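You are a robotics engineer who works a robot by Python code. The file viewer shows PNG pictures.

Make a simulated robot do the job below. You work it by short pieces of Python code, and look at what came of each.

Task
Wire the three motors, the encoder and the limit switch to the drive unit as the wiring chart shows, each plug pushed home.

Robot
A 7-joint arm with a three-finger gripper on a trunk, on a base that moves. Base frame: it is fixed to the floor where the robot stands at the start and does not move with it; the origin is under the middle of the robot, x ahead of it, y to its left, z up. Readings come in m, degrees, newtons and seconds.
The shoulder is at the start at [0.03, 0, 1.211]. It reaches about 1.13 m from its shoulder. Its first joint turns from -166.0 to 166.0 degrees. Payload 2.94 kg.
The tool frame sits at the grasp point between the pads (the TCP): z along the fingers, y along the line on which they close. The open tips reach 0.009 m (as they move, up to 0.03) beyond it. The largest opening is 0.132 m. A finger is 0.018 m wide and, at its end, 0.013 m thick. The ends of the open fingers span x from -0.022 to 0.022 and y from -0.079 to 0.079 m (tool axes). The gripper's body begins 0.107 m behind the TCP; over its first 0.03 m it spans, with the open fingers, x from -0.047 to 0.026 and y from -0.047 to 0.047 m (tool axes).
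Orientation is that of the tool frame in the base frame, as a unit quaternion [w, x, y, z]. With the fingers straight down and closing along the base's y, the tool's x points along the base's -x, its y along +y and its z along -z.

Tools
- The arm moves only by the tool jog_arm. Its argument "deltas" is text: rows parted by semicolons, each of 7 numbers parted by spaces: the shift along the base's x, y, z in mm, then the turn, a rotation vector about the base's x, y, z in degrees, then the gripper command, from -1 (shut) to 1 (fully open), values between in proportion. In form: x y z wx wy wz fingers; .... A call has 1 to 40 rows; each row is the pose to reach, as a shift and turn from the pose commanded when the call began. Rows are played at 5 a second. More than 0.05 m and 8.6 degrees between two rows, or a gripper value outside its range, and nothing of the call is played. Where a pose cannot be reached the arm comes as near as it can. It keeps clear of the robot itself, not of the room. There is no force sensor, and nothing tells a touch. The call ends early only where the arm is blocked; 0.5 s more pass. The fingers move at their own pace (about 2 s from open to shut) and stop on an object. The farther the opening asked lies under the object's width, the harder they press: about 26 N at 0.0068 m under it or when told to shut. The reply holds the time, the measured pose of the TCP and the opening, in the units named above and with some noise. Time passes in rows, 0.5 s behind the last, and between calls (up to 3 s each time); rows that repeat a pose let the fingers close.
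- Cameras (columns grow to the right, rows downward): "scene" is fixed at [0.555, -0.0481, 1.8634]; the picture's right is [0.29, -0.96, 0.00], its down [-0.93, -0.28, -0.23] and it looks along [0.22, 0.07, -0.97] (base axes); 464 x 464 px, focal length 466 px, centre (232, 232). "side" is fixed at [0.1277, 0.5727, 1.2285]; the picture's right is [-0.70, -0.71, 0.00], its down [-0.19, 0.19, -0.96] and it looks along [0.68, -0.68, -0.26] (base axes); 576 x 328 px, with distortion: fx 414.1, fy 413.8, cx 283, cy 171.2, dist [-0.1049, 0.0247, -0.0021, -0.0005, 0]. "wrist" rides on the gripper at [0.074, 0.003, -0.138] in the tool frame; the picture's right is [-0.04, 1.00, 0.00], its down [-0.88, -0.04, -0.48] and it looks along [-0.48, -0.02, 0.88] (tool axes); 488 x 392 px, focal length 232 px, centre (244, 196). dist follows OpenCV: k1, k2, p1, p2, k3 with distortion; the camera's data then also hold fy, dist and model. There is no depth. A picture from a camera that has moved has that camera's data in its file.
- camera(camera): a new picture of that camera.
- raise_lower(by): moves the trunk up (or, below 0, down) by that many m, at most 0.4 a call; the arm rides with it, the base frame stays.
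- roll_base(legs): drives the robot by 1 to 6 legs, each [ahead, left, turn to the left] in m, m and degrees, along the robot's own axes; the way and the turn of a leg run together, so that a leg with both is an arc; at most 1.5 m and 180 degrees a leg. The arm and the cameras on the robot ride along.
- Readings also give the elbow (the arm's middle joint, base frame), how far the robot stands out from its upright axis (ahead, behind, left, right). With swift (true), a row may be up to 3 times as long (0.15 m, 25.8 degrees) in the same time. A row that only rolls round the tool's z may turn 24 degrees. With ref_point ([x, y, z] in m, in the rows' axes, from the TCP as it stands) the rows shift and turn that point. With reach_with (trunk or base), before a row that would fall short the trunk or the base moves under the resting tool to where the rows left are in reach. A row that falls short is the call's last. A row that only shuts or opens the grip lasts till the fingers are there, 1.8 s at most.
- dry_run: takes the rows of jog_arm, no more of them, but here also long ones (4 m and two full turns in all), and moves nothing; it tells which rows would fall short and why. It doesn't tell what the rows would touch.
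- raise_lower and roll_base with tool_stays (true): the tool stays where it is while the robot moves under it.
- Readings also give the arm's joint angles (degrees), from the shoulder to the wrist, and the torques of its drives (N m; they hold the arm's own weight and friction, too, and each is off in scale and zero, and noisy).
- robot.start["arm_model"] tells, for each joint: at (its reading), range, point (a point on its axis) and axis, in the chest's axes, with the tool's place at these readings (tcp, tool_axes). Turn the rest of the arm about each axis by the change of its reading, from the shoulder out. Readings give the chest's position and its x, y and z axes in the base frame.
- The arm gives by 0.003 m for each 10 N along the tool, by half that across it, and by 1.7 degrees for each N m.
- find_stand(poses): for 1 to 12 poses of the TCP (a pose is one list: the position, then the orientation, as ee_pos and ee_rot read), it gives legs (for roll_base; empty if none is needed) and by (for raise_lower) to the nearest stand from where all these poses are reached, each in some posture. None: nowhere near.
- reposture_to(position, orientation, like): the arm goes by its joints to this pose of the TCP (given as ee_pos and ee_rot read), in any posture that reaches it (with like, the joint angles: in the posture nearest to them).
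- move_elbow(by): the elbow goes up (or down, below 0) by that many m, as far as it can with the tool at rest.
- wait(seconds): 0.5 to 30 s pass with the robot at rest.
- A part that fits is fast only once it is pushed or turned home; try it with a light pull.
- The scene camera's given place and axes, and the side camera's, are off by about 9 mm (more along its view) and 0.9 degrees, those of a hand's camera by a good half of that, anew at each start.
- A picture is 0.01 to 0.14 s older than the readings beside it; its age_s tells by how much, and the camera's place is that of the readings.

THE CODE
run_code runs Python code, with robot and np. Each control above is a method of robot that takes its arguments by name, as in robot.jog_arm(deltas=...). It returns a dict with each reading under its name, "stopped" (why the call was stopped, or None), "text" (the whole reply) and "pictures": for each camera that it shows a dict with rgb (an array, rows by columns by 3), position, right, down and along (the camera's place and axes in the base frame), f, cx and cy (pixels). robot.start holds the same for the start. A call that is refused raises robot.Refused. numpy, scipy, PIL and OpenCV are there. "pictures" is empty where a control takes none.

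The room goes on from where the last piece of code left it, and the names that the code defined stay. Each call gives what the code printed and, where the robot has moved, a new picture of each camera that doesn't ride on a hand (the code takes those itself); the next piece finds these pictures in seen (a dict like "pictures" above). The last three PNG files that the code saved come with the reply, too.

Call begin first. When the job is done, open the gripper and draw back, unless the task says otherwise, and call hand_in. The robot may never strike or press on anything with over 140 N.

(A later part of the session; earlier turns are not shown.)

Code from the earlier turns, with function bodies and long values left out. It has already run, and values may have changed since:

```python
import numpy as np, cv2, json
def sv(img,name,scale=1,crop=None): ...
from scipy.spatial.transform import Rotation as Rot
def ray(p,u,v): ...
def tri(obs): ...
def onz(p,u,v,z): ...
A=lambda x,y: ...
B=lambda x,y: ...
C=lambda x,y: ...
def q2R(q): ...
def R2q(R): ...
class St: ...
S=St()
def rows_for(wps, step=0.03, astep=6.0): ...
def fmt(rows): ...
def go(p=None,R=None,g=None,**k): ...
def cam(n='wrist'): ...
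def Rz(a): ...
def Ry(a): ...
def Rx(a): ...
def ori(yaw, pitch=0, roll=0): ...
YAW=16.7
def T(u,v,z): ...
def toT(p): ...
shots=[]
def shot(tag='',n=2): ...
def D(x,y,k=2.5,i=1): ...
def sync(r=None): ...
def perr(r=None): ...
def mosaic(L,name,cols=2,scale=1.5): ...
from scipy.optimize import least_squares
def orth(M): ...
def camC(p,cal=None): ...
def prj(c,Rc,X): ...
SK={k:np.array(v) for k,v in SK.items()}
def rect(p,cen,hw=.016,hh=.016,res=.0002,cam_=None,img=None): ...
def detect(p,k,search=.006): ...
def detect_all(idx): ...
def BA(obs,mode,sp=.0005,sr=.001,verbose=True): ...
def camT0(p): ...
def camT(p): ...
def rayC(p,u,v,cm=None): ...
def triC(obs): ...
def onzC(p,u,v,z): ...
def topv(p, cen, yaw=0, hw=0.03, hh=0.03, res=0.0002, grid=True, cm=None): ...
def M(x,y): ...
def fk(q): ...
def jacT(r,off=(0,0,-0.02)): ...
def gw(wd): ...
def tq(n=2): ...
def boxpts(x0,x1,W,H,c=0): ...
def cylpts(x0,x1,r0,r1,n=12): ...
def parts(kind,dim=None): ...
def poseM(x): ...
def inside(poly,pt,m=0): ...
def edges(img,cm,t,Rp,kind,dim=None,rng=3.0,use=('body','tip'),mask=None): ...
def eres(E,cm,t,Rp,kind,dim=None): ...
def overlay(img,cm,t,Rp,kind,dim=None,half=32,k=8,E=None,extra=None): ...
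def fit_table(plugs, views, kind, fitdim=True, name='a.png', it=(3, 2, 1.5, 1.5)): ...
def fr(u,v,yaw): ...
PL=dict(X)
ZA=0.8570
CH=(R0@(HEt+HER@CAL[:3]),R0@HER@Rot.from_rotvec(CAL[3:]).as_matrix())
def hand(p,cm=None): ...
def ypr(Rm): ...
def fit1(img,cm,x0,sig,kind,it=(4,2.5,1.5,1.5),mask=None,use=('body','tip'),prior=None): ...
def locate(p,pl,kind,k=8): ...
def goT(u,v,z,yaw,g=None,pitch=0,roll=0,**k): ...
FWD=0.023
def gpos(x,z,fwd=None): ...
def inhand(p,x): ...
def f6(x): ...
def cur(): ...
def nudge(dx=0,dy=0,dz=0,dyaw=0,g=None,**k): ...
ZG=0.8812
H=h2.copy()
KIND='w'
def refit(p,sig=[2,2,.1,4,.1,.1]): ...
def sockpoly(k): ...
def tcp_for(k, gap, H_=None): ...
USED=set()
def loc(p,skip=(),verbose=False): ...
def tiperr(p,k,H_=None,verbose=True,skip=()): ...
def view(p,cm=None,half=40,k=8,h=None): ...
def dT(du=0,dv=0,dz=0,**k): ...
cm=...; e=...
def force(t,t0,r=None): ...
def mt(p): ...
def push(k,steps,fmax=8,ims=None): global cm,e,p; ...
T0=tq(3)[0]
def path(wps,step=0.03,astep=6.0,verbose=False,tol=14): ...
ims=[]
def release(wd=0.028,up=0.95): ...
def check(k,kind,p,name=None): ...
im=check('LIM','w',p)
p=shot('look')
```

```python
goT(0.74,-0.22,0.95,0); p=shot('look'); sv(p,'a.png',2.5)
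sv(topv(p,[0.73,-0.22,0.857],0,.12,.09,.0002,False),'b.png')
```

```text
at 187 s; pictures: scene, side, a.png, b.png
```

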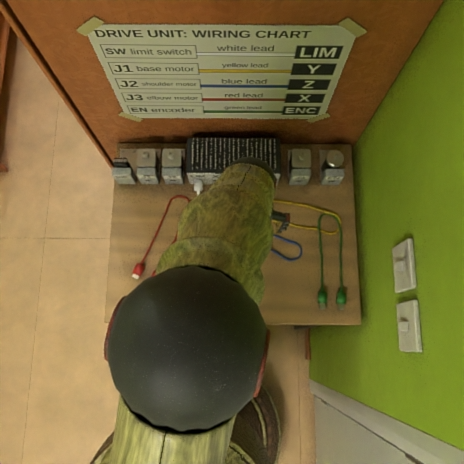

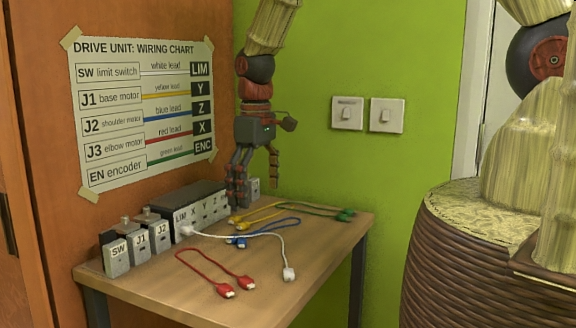

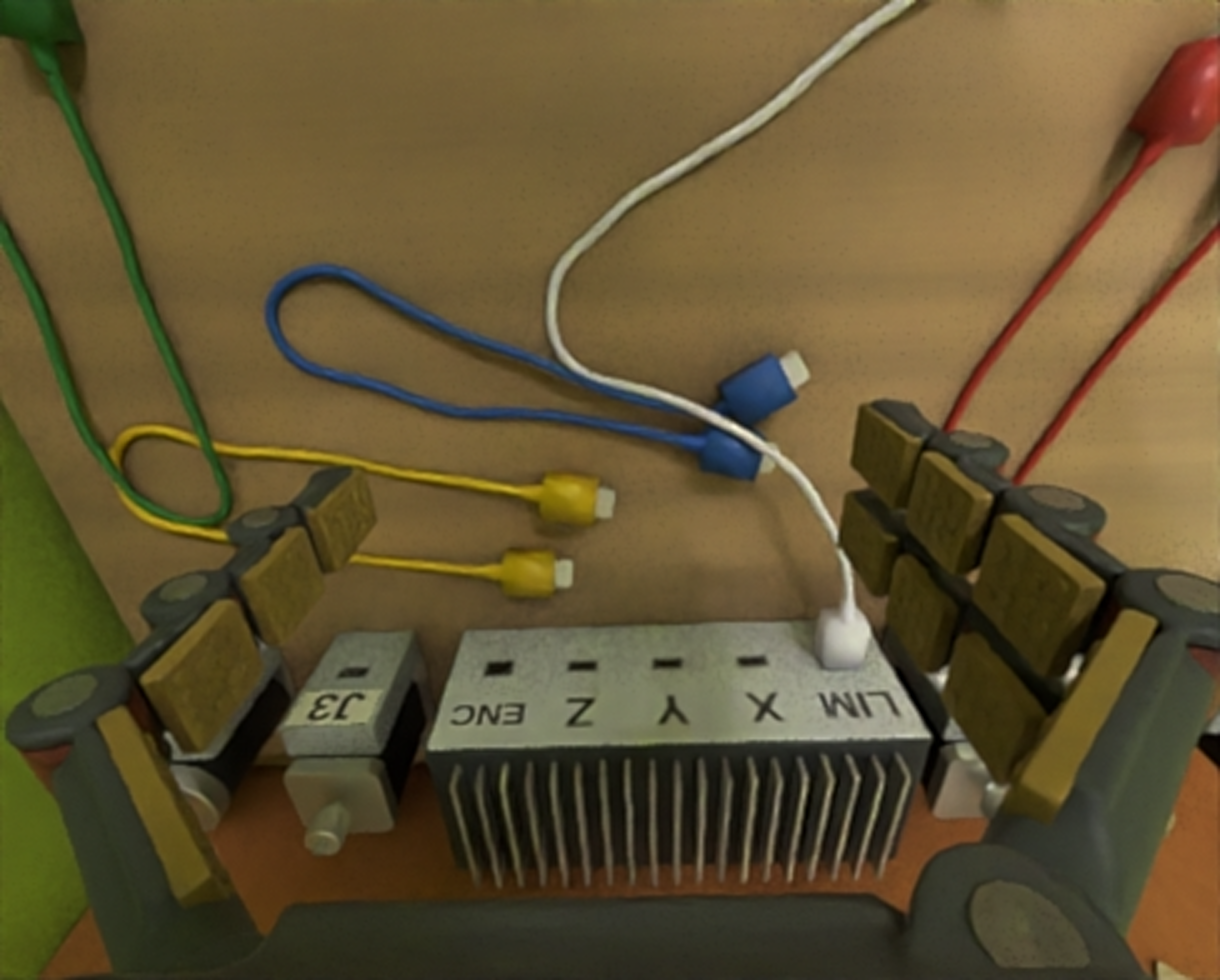

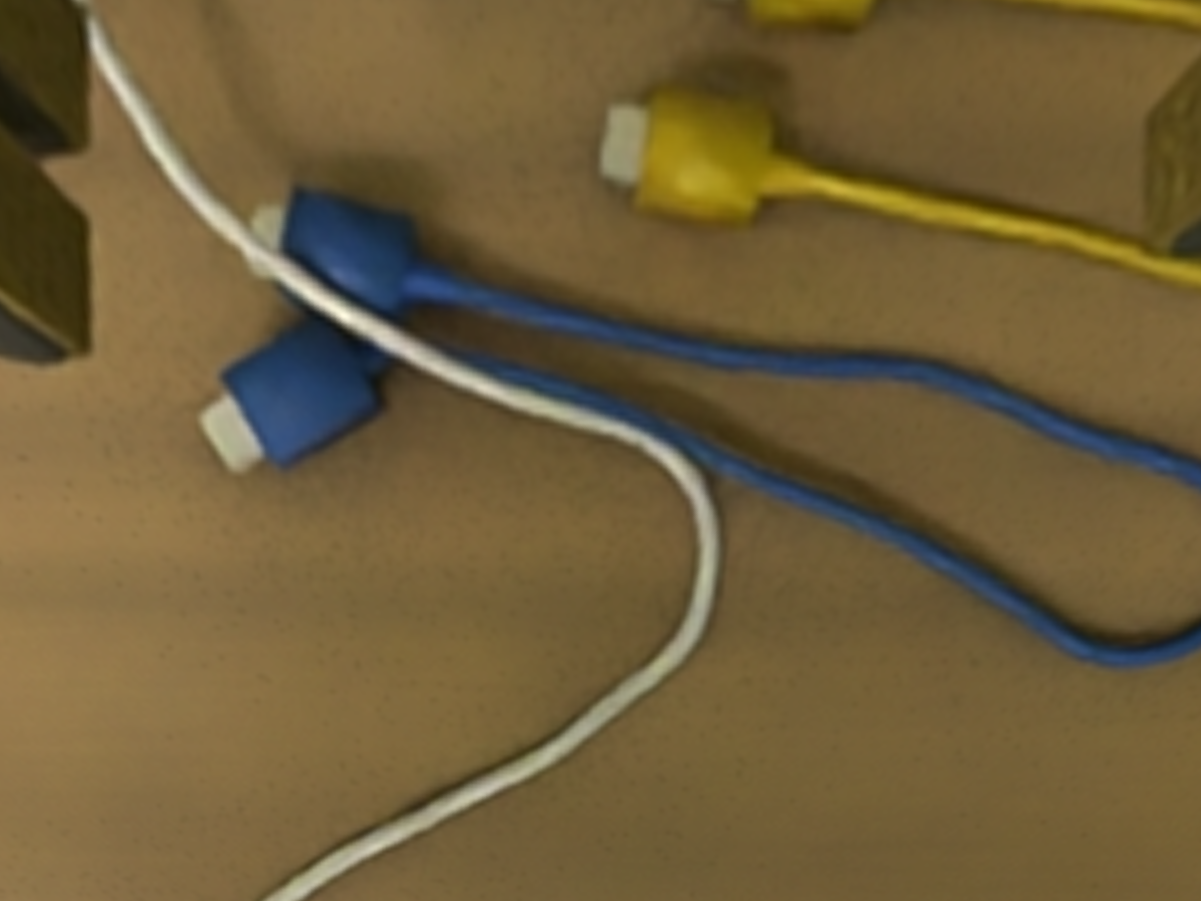

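```python
def hover(x,kind,wd=0.030,zt=0.94):
    global KIND; KIND=kind
    c=cur()
    if c[2]<zt-0.002: goT(c[0],c[1],zt,c[3],step=.015)
    goT(*gpos(x,zt),gw(wd)); p=shot('hover0'); x,im0=locate(p,x,kind)
    goT(*gpos(x,0.903),step=.01)
    p=shot('hover'); x,im=locate(p,x,kind); print('hover',f6(x),f6(inhand(p,x)),p['r']['gripper_width']); sv(p,'a.png',2); mosaic([im0,im],'b.png',2,1)
    return x
def grab(x,kind):
    global H,KIND,p; KIND=kind
    goT(*gpos(x,0.886),step=.006); T0_=tq(1)[0]; goT(*gpos(x,ZG),step=.002)
    for it in range(3):
        p=shot('down'); x,im1=locate(p,x,kind); h=inhand(p,x); Fv=force(mt(p),T0_); print('down',f6(x),f6(h),'F',Fv.round(1))
        if Fv[2]<-3: print('contact below'); nudge(dz=10); sv(p,'a.png',2); return None
        if abs(h[0]-FWD-.0002)>.0006 or abs(h[1])>.0009 or abs(h[3])>2.5 or h[2]>-.0226:
            if it<2: nudge((h[0]-FWD-.0002)*1e3,h[1]*1e3,max(0,(h[2]+.0235)*1e3),h[3] if abs(h[3])>1.5 else 0)
        else: break
    go(g=gw(0.021)); go(g=gw(0.008)); robot.wait(seconds=0.5)
    p=shot('closed'); h2,E=fit1(p['rgb'],CH,h,[3,3,.1,5,.1,.1],kind); print('closed',f6(h2),'z from this view',inhand(p,x)[2].round(4),p['r']['gripper_width'])
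    im2=overlay(p['rgb'],CH,*poseM(h2),kind,E=E); h2[2]=(h[2]+inhand(p,x)[2])/2; H=h2.copy()
    nudge(dz=15,step=.005); p=shot('lift'); h3,E=refit(p); print('lift',f6(h3),p['r']['gripper_width'])
    im3=overlay(p['rgb'],CH,*poseM(h3),kind,E=E); H[[0,1,3]]=((h2+h3)/2)[[0,1,3]]
    sv(p,'a.png',2); mosaic([im1,im2,im3],'b.png',3,1); print('H',f6(H)); return H
x,im=locate(shots[-2],PL['W1'],'w'); print(f6(x))
x=hover(x,'w'); grab(x,'w')
```

```text
[601.08 -97.72 857.   113.38  -0.    -0.  ]
hover [ 602.07 -100.23  857.    103.69    0.      0.  ] [ 25.36  -2.04 -45.45  -3.26  -0.07  -0.25] 0.03
down [ 602.66 -101.35  857.     98.08   -0.      0.  ] [ 23.27  -0.34 -23.4   -5.82  -0.22  -0.02] F [ 0.2 -0.1 -0.6]
down [ 601.11 -100.48  857.     96.28    0.     -0.  ] [ 24.05   2.89 -23.5   -1.75  -0.22  -0.15] F [0.1 0.  0.1]
down [598.76 -98.48 857.    95.85  -0.     0.  ] [ 24.86   2.88 -23.92  -0.46  -0.2   -0.29] F [ 0.1 -0.4 -0.5]
closed [ 27.25   4.48 -23.92   0.59  -0.21  -0.29] z from this view -0.0235 0.0085
lift [ 26.82   4.44 -23.72  -0.44  -0.21  -0.29] 0.0085
H [ 27.03   4.46 -23.71   0.08  -0.21  -0.29]
at 206 s; pictures: scene, side, a.png, b.png
```

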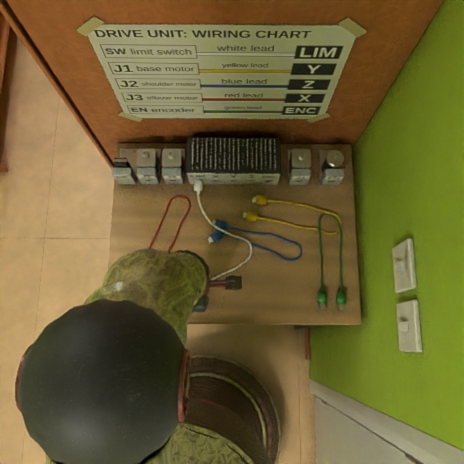

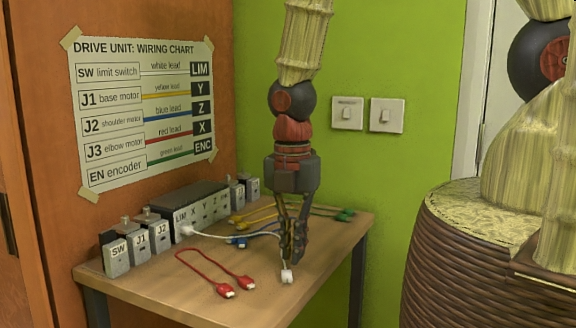

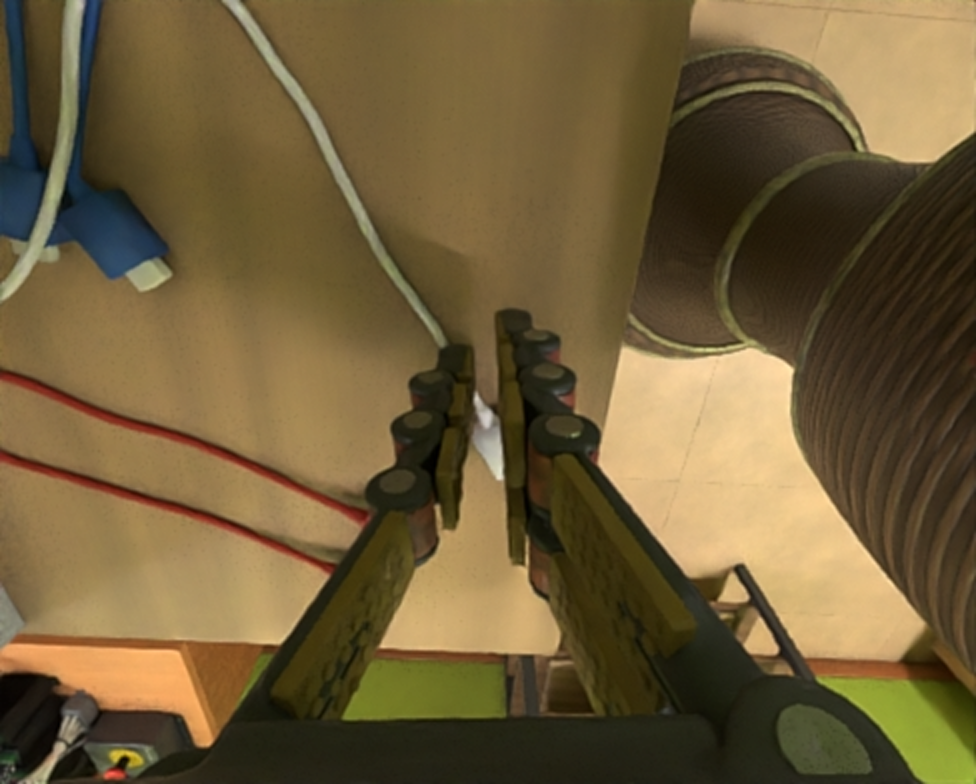

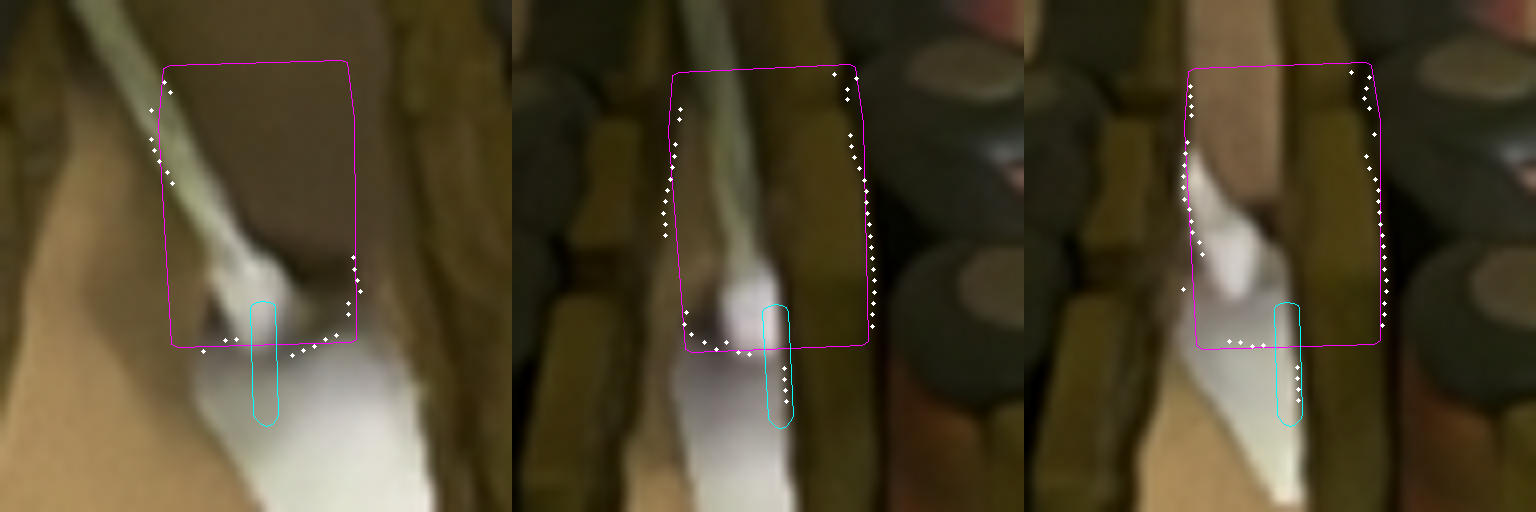

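```python
go(g=gw(0.03)); c=cur(); goT(c[0],c[1],0.93,c[3],step=.01); goT(0.60,-0.09,0.925,112,gw(0.06))
p=shot('look'); sv(p,'a.png',2)
def qual(E,cm,x,kind):
    r=eres(E,cm,*poseM(x),kind)/np.maximum([e_[6] for e_ in E],1e-3); return len(E),round(float(np.mean(np.abs(r)<0.6)),2)
def locate(p,pl,kind,k=8):
    cm=camC(p)
    x,E=fit1(p['rgb'],cm,[pl[0],pl[1],ZA,pl[3],0,0],[5,5,.05,8,.05,.05],kind)
    S.q=qual(E,cm,x,kind)
    return x,overlay(p['rgb'],cm,*poseM(x),kind,E=E,k=k)
def click(p,rear,front,kind,k=2):
    # pixel of top face rear-middle and front-middle in a k-times picture
    a=onzC(p,(rear[0]+.5)/k-.5,(rear[1]+.5)/k-.5,ZA+.007); b=onzC(p,(front[0]+.5)/k-.5,(front[1]+.5)/k-.5,ZA+.007)
    yaw=np.degrees(np.arctan2(*(b-a)[[1,0]])); m=(a+b)/2; x=fr(m[0],m[1],yaw)
    x,im=locate(p,x,kind); print('click',f6(x),S.q); return x,im
```

```text
at 211 s; pictures: scene, side, a.png
```

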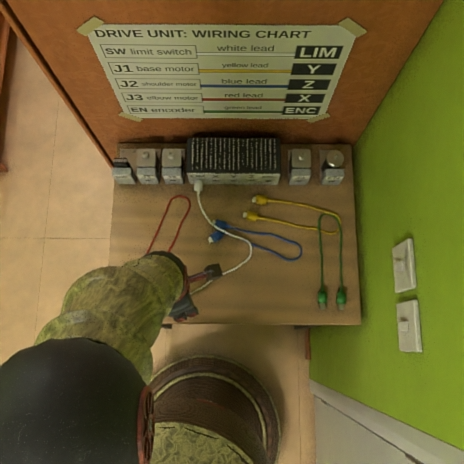

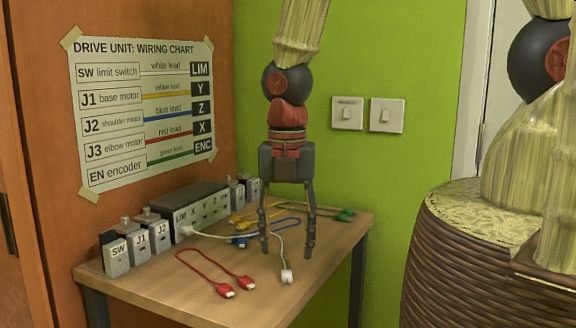

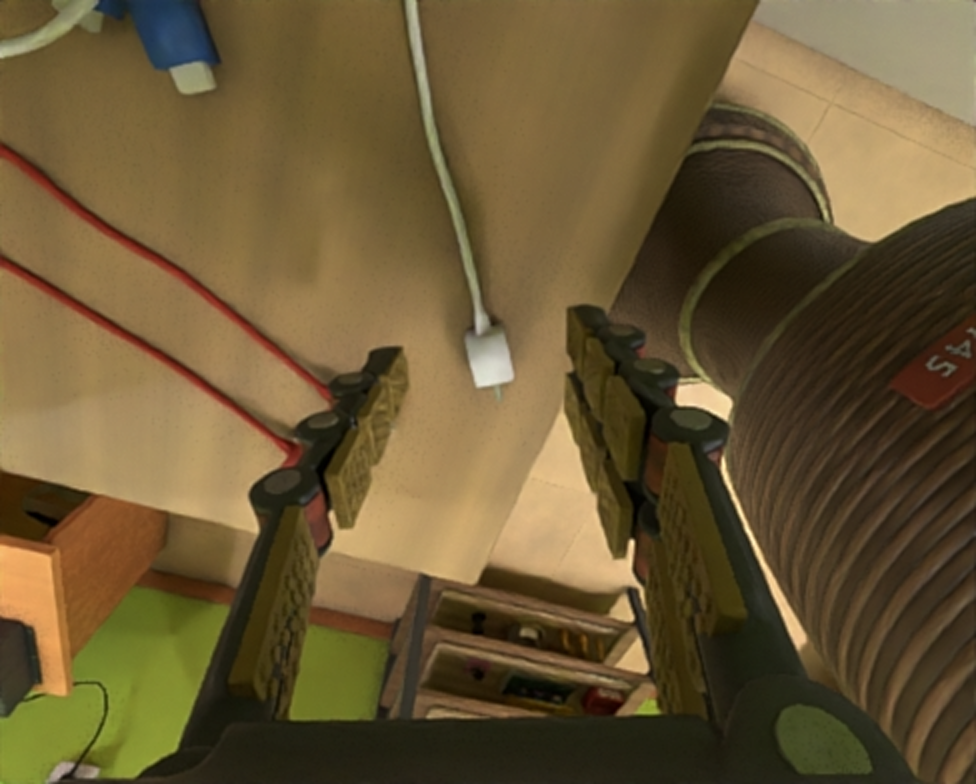

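```python
x,im=click(p,(485,333),(494,384),'w')
def hover(x,kind,wd=0.030,zt=0.93):
    global KIND; KIND=kind
    c=cur()
    if c[2]<zt-0.002: goT(c[0],c[1],zt,c[3],step=.015)
    goT(*gpos(x,zt),gw(wd)); p=shot('hover0'); x1,im0=locate(p,x,kind); print('hover0',f6(x1),S.q)
    if S.q[1]>0.6 and S.q[0]>20: x=x1
    goT(*gpos(x,0.903),step=.01)
    p=shot('hover'); x,im=locate(p,x,kind); print('hover',f6(x),f6(inhand(p,x)),S.q,p['r']['gripper_width']); sv(p,'a.png',2); mosaic([im0,im],'b.png',2,1)
    return x
x=hover(x,'w')
```

```text
click [588.03 -70.37 857.   121.45  -0.    -0.  ] (54, 0.96)
hover0 [588.1  -70.83 857.   121.84  -0.     0.  ] (52, 0.98)
hover [587.86 -70.37 857.   121.68  -0.     0.  ] [ 24.54  -1.36 -45.56  -0.09  -0.26  -0.43] (56, 0.84) 0.0304
at 215 s; pictures: scene, side, a.png, b.png
```

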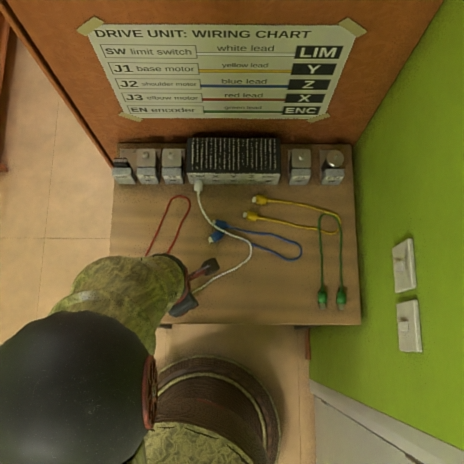

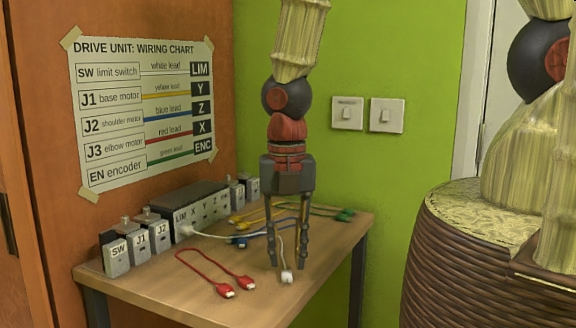

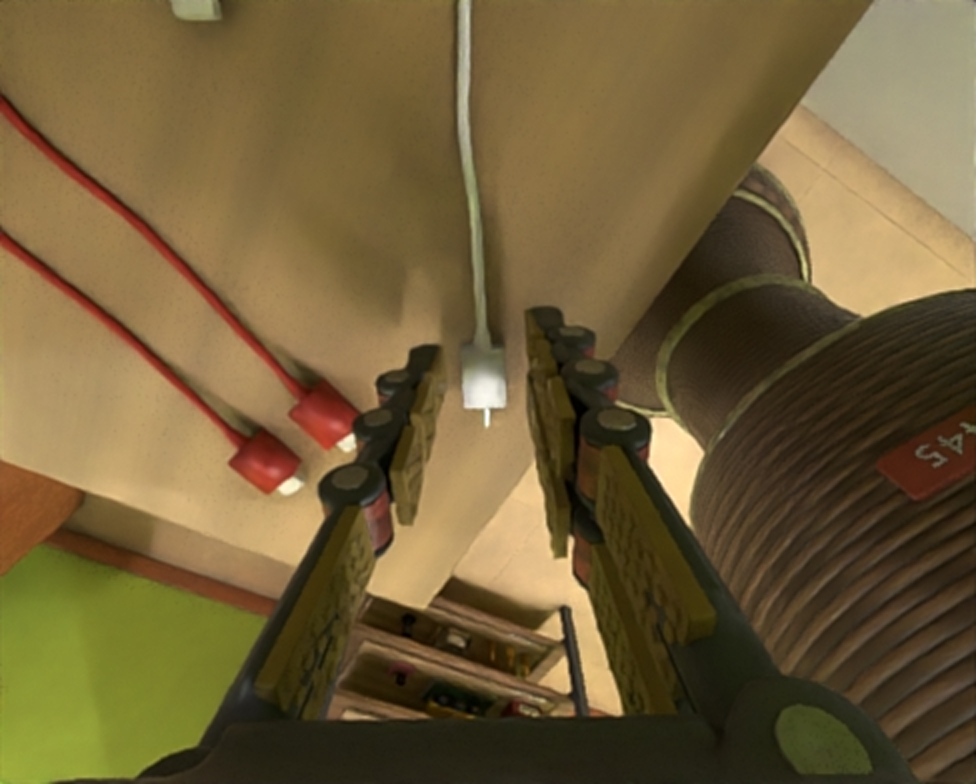

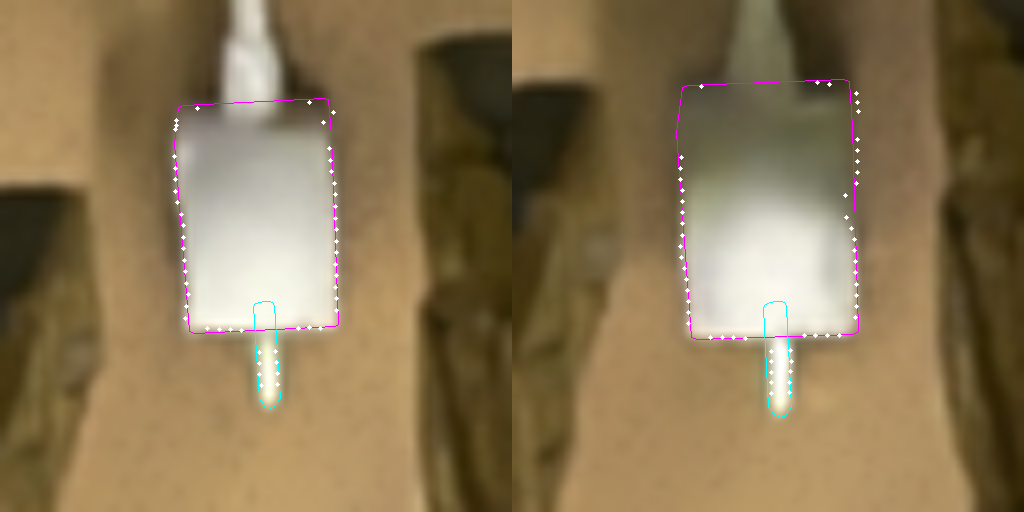

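```python
def align(k,gap=3,n=3):
    global e,cm,p,T0
    t=tcp_for(k,0.015); goT(t[0]-0.01,t[1],t[2]+0.008,t[3],step=.015); goT(*t,step=.005)
    p=shot('pre'); h,E=refit(p); print('pre',f6(h),p['r']['gripper_width']); ims=[overlay(p['rgb'],CH,*poseM(h),KIND,E=E,half=40)]
    e,a,cm=tiperr(p,k); goT(*cur()[:3],cur()[3]-a[0])
    for it in range(n):
        dT(-gap-e[0],-e[1],-e[2],step=.004); p=shot('al'); e,a,cm=tiperr(p,k)
        if it>0 and abs(e[1])<.25 and abs(e[2])<.25: break
    ims.append(view(p,cm)); print('inhand',f6(refit(p)[0])); T0=(mt(p)+tq(2)[0])/2
    sv(p,'a.png',2); mosaic(ims,'c.png',2,1)
grab(x,'w')
assert abs(S.last['gripper_width']-0.018)<0.001
c=cur(); goT(c[0],c[1],0.96,c[3],step=.015)
goT(0.66,0.04,0.96,50,step=.015); goT(0.78,0.05,0.93,0,step=.015)
align('SW')
```

```text
down [587.5  -70.21 857.   122.02   0.     0.  ] [ 24.82  -1.35 -23.5    0.31  -0.19  -0.47] F [-0.   0.4  0.8]
down [587.83 -70.29 857.   121.64  -0.     0.  ] [ 22.69  -0.32 -23.4   -0.07  -0.27  -0.31] F [-0.1  0.6  0.6]
closed [ 22.12   0.08 -23.39   1.1   -0.26  -0.3 ] z from this view -0.0243 0.018
lift [ 21.5    0.13 -23.85   0.44  -0.27  -0.29] 0.018
H [ 21.81   0.11 -23.84   0.77  -0.26  -0.3 ]
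pre [ 21.6    0.18 -23.86   0.34  -0.27  -0.28] 0.018
loc [ 0.19 -0.76  0.04] {'J2': (0.01, -0.12), 'SW': (-0.04, 0.26)}
tip-socket [-14.55  -1.1   -1.42] ypr [ 0.11 -0.23 -0.32] cmd err [ 0.46 -1.16 -1.46]
loc [-0.07  0.31 -0.1 ] {'J2': (0.0, -0.14), 'SW': (0.02, 0.46)}
tip-socket [-3.14 -1.62 -0.08] ypr [-0.11 -0.17 -0.32] cmd err [ 0.34 -2.64 -1.51]
loc [ 0.09 -0.5  -0.28] {'J2': (0.04, -0.2), 'SW': (-0.07, 0.17)}
tip-socket [-2.53 -0.05  0.77] ypr [-0.19 -0.12 -0.34] cmd err [ 0.83 -2.63 -0.71]
loc [ 0.13 -0.64 -0.09] {'J2': (0.02, -0.1), 'SW': (-0.91, 0.43)}
tip-socket [-2.92  1.37  0.51] ypr [-0.16 -0.25 -0.38] cmd err [ 0.86 -1.26 -0.29]
inhand [ 21.38  -0.15 -23.87  -0.73  -0.27  -0.29]
at 242 s; pictures: scene, side, b.png, a.png, c.png
```

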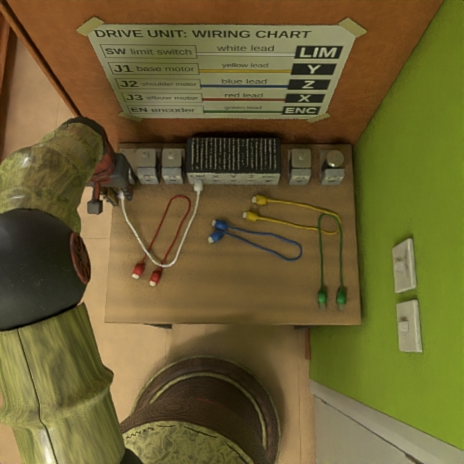

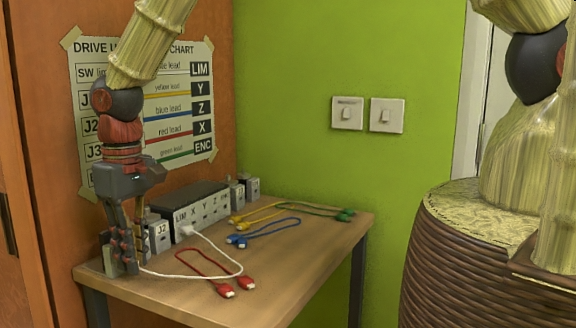

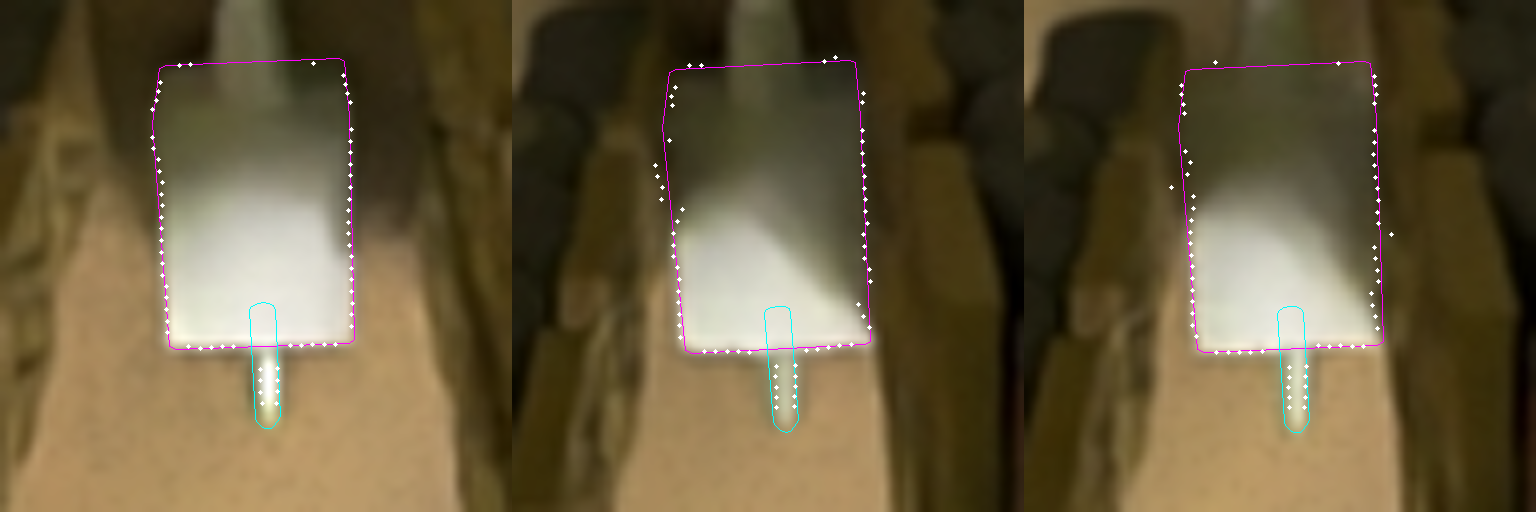

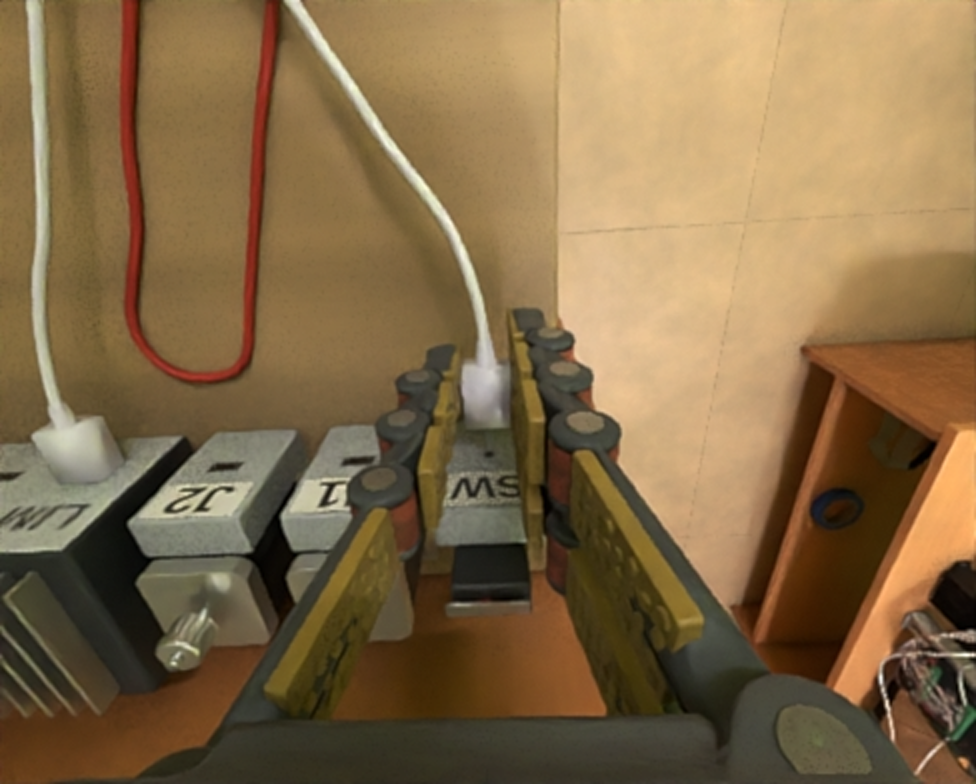

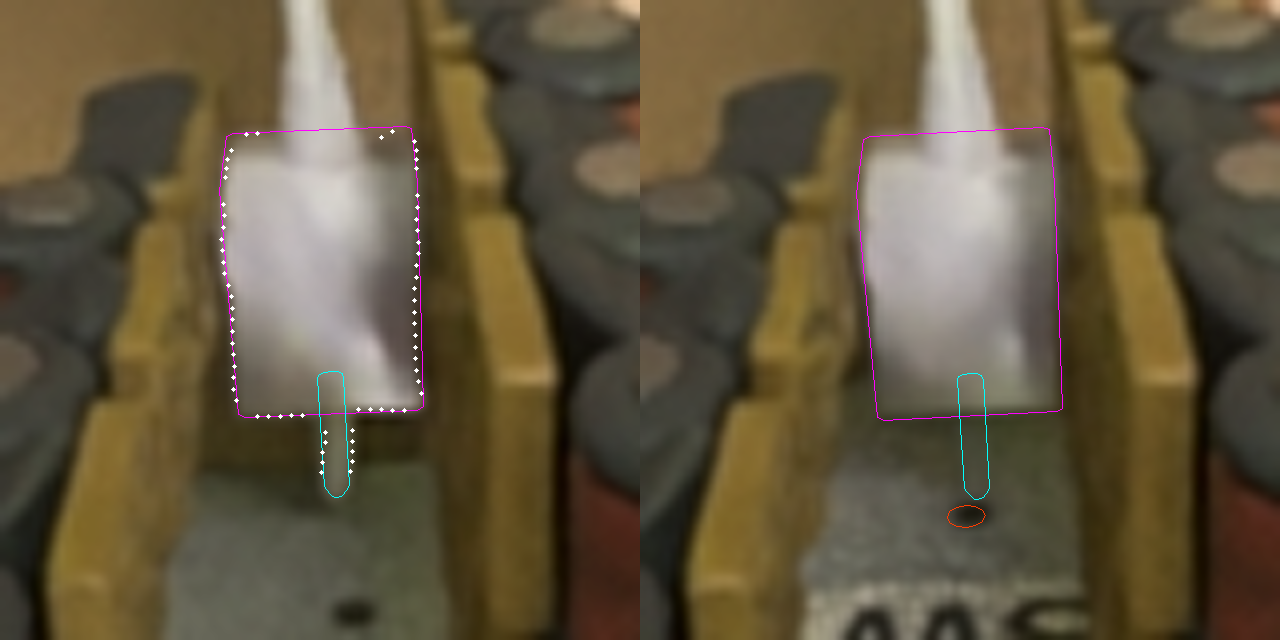

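```python
U0=0.8664; RES=.00025
USED_=set(USED); USED.clear()
REF={}
for i in (4,5,6): REF[i]=loc(shots[i])[0]
USED.update(USED_)
def face(p,cm,v0,z0,hw,hh,img=None):
    im,X,uv=rect(p,np.array([U0,v0,z0]),hw,hh,RES,cm,img); ok=(uv[...,0]>1)&(uv[...,0]<486)&(uv[...,1]>1)&(uv[...,1]<390)
    return im,ok
L=[np.clip(face(shots[i],REF[i],-0.185,0.888,0.27,0.04)[0],0,255).astype(np.uint8) for i in REF]
sv(np.vstack(L),'a.png',0.9)
TP=[]
ZL=0.9025
for i,vs,zl in [(4,[-.4228+.006,-.4228-.006,-.3481+.004,-.3481-.004],0.8985),(5,[-.2782+.008,-.2782-.008,-.2383,-.1984,-.1585],0.9035),(6,[-.1184+.007,-.1184-.007],0.9035),(6,[-.0604+.004,-.0604-.004,-.0035+.004,-.0035-.004,.0515+.005,.0515-.005,.0515],0.8985)]:
    for v in vs:
        im,ok=face(shots[i],REF[i],v,zl,.0075,.009); g=cv2.GaussianBlur(im.mean(2),(0,0),(1.5),sigmaY=4)
        TP.append((np.array([U0,v,zl]),g))
sv(np.hstack([t[1] for t in TP]).astype(np.uint8),'b.png',1.5)
def lmarks(p,cm):
    ob=[]
    for X0,g in TP:
        im,ok=face(p,cm,X0[1],X0[2],.0075+.003,.009+.003)
        if not ok.all(): continue
        m=cv2.matchTemplate(cv2.GaussianBlur(im.mean(2),(0,0),1.0),g,cv2.TM_CCOEFF_NORMED); i,j=np.unravel_index(m.argmax(),m.shape)
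        if m[i,j]<0.9 or i in(0,m.shape[0]-1) or j in(0,m.shape[1]-1): continue
        di=0.5*(m[i-1,j]-m[i+1,j])/(m[i-1,j]-2*m[i,j]+m[i+1,j]); dj=0.5*(m[i,j-1]-m[i,j+1])/(m[i,j-1]-2*m[i,j]+m[i,j+1])
        Xo=X0+[0,-(j+dj-(m.shape[1]-1)/2)*RES,-(i+di-(m.shape[0]-1)/2)*RES]
        ob.append(('L%d'%round(X0[1]*1e3),X0,prj(*cm,Xo)[0]))
    return ob
def loc(p,skip=(),verbose=False):
    c,Rc=camC(p); ob=[]
    for k in SK:
        if k in USED or k in skip: continue
        uv,_=detect(p,k,search=.003)
        if uv is not None: ob.append((k,SK[k],uv))
    ob+=lmarks(p,(c,Rc))
    if not ob: return (c,Rc),[]
    f=lambda d:np.concatenate([(prj(c+d/1e3,Rc,X0)[0]-uv)/0.2 for k,X0,uv in ob]+[d/0.45])
    o=least_squares(f,np.zeros(3),loss='soft_l1'); o=least_squares(f,o.x,loss='cauchy',f_scale=1.5)
    if verbose: print('loc',o.x.round(2),' '.join('%s(%.1f,%.1f)'%(k,*(o.fun[2*i:2*i+2]*.2)) for i,(k,X0,uv) in enumerate(ob)))
    return (c+o.x/1e3,Rc),ob
H[0]=.0216;H[3]=0.5
for q in shots[-4:]: tiperr(q,'SW')
```

```text
loc [-0.23 -0.41  0.39] J2(-0.0,0.0) SW(-0.4,0.4) L-111(-0.1,0.0) L-56(0.0,-0.0) L-64(0.0,-0.0) L46(0.3,-0.2)
tip-socket [-15.19  -0.81  -1.08] ypr [-0.16 -0.23 -0.32] cmd err [-11.19  -3.57  -1.86]
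loc [-0.53  0.58  0.24] J2(0.1,0.1) SW(-0.3,0.7) L-111(-0.1,-0.2) L-56(-0.1,0.0) L-64(-0.0,0.0) L46(0.2,-0.0) L52(0.2,-0.1)
tip-socket [-3.82 -1.41  0.25] ypr [-0.39 -0.17 -0.32] cmd err [ 0.2  -4.03 -0.49]
loc [-0.31 -0.46 -0.08] J2(0.3,0.0) SW(-0.1,0.4) L-111(-0.2,-0.1) L-56(0.0,-0.1) L-64(-0.0,-0.1)
tip-socket [-3.15 -0.07  0.97] ypr [-0.46 -0.12 -0.34] cmd err [ 0.89 -2.64  0.26]
loc [-0.05 -0.89 -0.15] J2(0.3,0.1) SW(-0.6,0.6) L-111(-0.1,0.0) L-56(-0.0,-0.1) L-64(-0.0,-0.1) L46(-0.0,-0.0) L52(0.0,-0.0)
tip-socket [-3.31  1.06  0.44] ypr [-0.43 -0.25 -0.38] cmd err [ 0.68 -1.5  -0.35]
at 242 s; pictures: a.png, b.png
```

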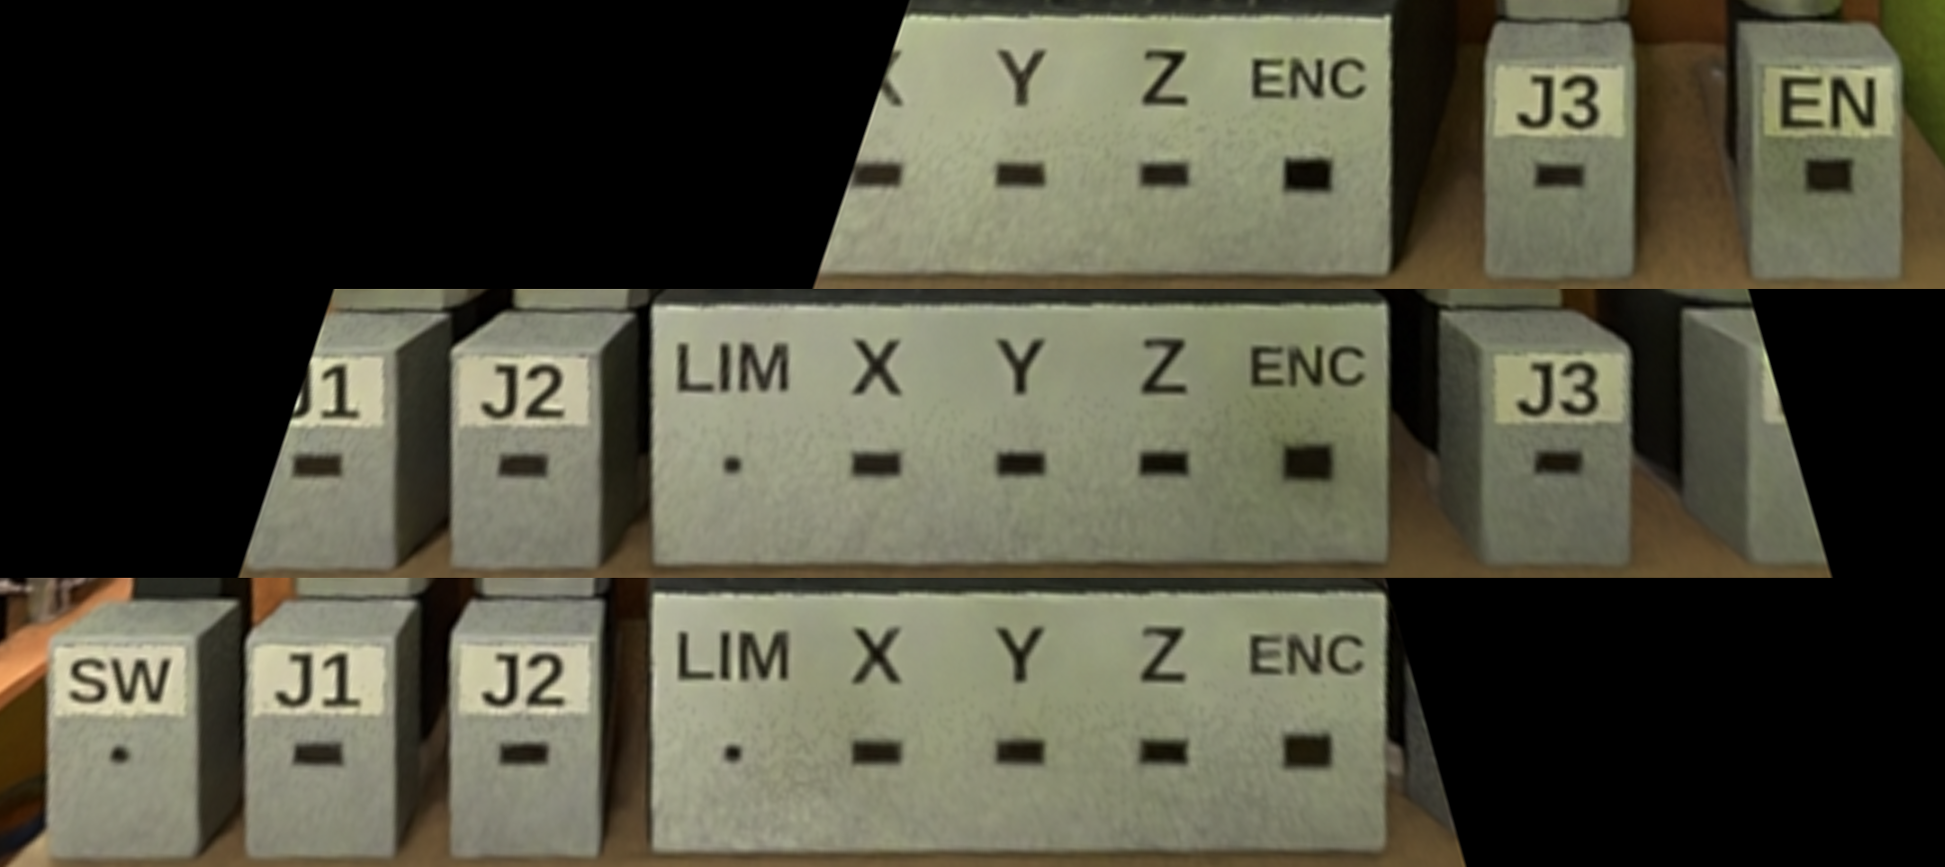

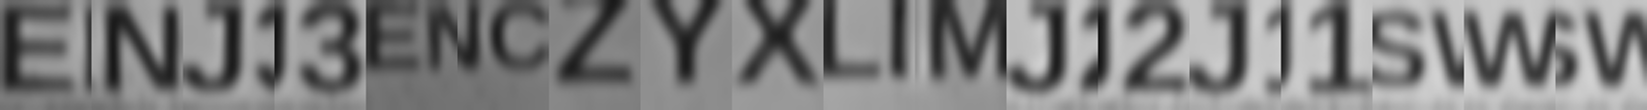

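```python
TP=[]
for i,vs,zl in [(4,[-.4228+.006,-.4228-.006,-.3481+.004,-.3481-.004],0.8995),(5,[-.2782+.008,-.2782-.008,-.2383,-.1984,-.1585],0.906),(6,[-.1184+.007,-.1184-.007,-.1184],0.906),(6,[-.0604+.004,-.0604-.004,-.0035+.004,-.0035-.004,.0515+.005,.0515-.005,.0515],0.8995)]:
    for v in vs:
        im,ok=face(shots[i],REF[i],v,zl,.0075,.009); g=cv2.GaussianBlur(im.mean(2),(0,0),(1.5),sigmaY=4)
        TP.append((np.array([U0,v,zl]),g))
def fine(k,gap=1.5,n=6,tol=.35):
    global e,cm,p,T0
    p=shot('al',1); e,a,cm=tiperr(p,k,verbose=False,skip=(k,))
    for it in range(n):
        print('fine',e.round(2),a.round(2))
        if abs(e[1])<tol and abs(e[2])<tol and e[0]>-gap-1: break
        dT(0.6*(-gap-e[0]),-0.7*e[1],-0.7*e[2],step=.004); p=shot('al'); e,a,cm=tiperr(p,k,verbose=False,skip=(k,))
    else: print('fine end',e.round(2))
    T0=tq(3)[0]
def push(k,steps,fmax=8,ims=None,until=None,comp=True):
    global e,cm,p,Fv
    corr=np.zeros(3)
    for st in steps:
        d=np.array(st if hasattr(st,'__len__') else (st,0,0),float)+corr
        dT(*d,step=.002); p=shot('push'); e,a,cm=tiperr(p,k,verbose=False,skip=(k,))
        Fv=force(mt(p),T0); h,_=refit(p)
        print('tip',e.round(2),'ypr',a.round(1),'F',Fv.round(1),'cmd',(cur()[:3]*1e3).round(1),'h',f6(h)[[0,1,3]],'w',p['r']['gripper_width'])
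        if ims is not None: ims.append(view(p,cm,32,6))
        if Fv[0]>fmax or np.linalg.norm(Fv[1:])>12: return False
        if until is not None and e[0]>until: return True
        if comp and e[0]>2: corr=np.array([0,np.clip(-0.08*Fv[1],-.3,.3),np.clip(-0.1*Fv[2],-.4,.4)])
        elif comp and e[0]<0 and abs(Fv[0])<1: corr=np.array([0,-0.5*e[1],-0.5*e[2]])
        else: corr=np.zeros(3)
    return True
fine('SW'); ims=[]; ok=push('SW',[1.3]*8,6,ims,until=4); mosaic(ims,'a.png',4,1)
```

```text
fine [-3.29  1.13  0.39] [-0.43 -0.25 -0.38]
fine [-2.87  0.32 -0.82] [-0.35 -0.09 -0.36]
fine [-2.41 -0.1   0.22] [-0.43 -0.2  -0.33]
tip [-0.5 -0.2  0.2] ypr [-0.4 -0.2 -0.3] F [ 0.1  0.1 -0. ] cmd [830.   53.5 904.3] h [21.34 -0.19 -0.75] w 0.018
tip [0.82 0.37 0.08] ypr [-0.5 -0.2 -0.4] F [ 1.   0.3 -0.3] cmd [831.3  53.6 904.2] h [21.36 -0.2  -0.85] w 0.018
tip [2.65 0.15 0.36] ypr [-0.4 -0.2 -0.3] F [ 1.  -1.4 -1.2] cmd [832.6  53.6 904.2] h [21.32 -0.24 -0.99] w 0.018
tip [2.85 0.45 0.73] ypr [-0.3 -0.2 -0.3] F [ 2.7 -1.9 -2.9] cmd [833.9  53.7 904.3] h [21.36 -0.37 -1.43] w 0.018
tip [3.   0.63 0.93] ypr [-0.4 -0.  -0.4] F [ 2.3  0.2 -0.7] cmd [835.2  53.8 904.6] h [21.35 -0.32 -1.24] w 0.018
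tip [3.96 0.65 1.02] ypr [-0.5 -0.  -0.4] F [ 3.6  1.1 -0.8] cmd [836.5  53.8 904.6] h [21.36 -0.33 -1.23] w 0.018
tip [6.37 0.62 0.93] ypr [-0.5 -0.1 -0.5] F [ 2.2  1.3 -0.2] cmd [837.8  53.7 904.7] h [21.42 -0.25 -0.97] w 0.018
at 257 s; pictures: scene, side, a.png
```

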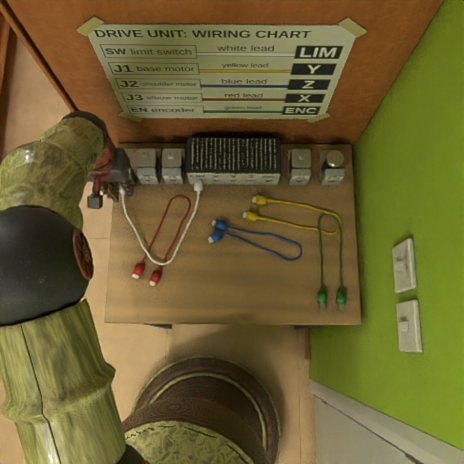

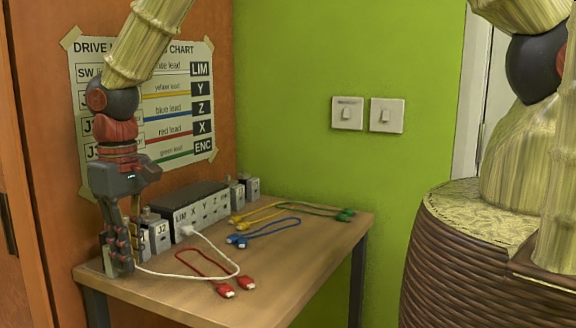

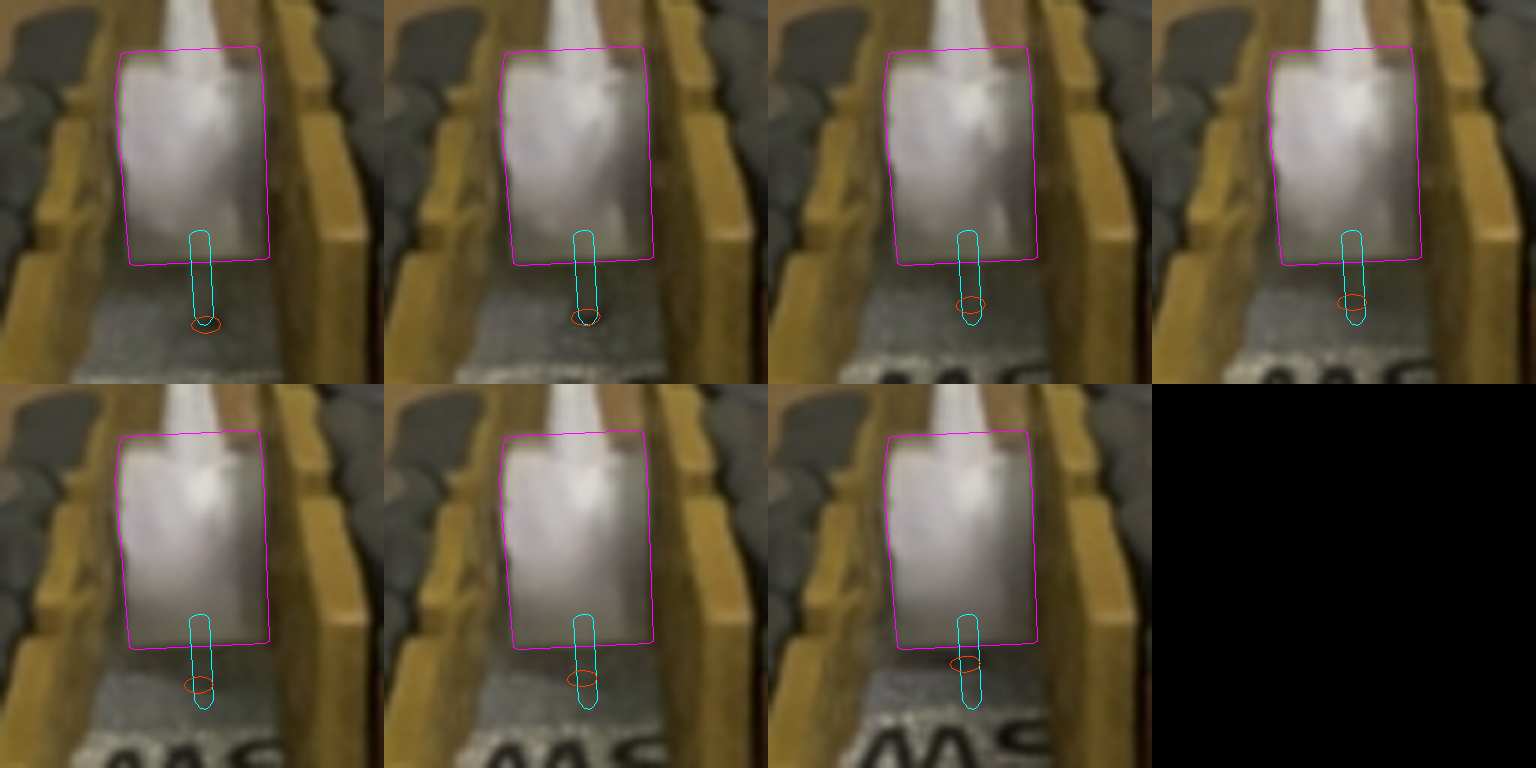

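```python
ims=[]; ok=push('SW',[1.5]*10,14,ims,until=13.0); mosaic(ims,'a.png',4,1)
```

```text
tip [7.16 0.37 0.76] ypr [-0.5  0.1 -0.3] F [ 4.4 -1.1 -0.4] cmd [839.3  53.7 904.7] h [21.44 -0.25 -1.03] w 0.018
tip [7.48 0.62 1.01] ypr [-0.3  0.2 -0.3] F [ 6.2 -1.7 -0.9] cmd [840.8  53.8 904.8] h [21.45 -0.15 -0.68] w 0.018
tip [8.29 0.34 0.58] ypr [-0.5  0.2 -0.4] F [ 7.2  0.1 -1. ] cmd [842.3  54.  904.9] h [21.39 -0.24 -0.94] w 0.018
tip [8.99 0.64 1.04] ypr [-0.3  0.4 -0.4] F [10.5 -1.7 -2.1] cmd [843.8  53.9 905. ] h [21.43 -0.11 -0.57] w 0.018
tip [11.23  0.55  0.89] ypr [-0.4  0.3 -0.5] F [ 8.5  0.6 -1.5] cmd [845.3  54.1 905.2] h [21.09 -0.23 -0.89] w 0.018
tip [12.6   0.63  1.22] ypr [-0.4  0.5 -0.4] F [ 9.   0.8 -2.2] cmd [846.8  54.  905.3] h [22.36 -0.05 -0.23] w 0.018
tip [13.04  0.52  1.03] ypr [-0.3  0.5 -0.5] F [11.   0.4 -2.9] cmd [848.3  54.  905.5] h [21.65 -0.   -0.17] w 0.018
at 267 s; pictures: scene, side, a.png
```

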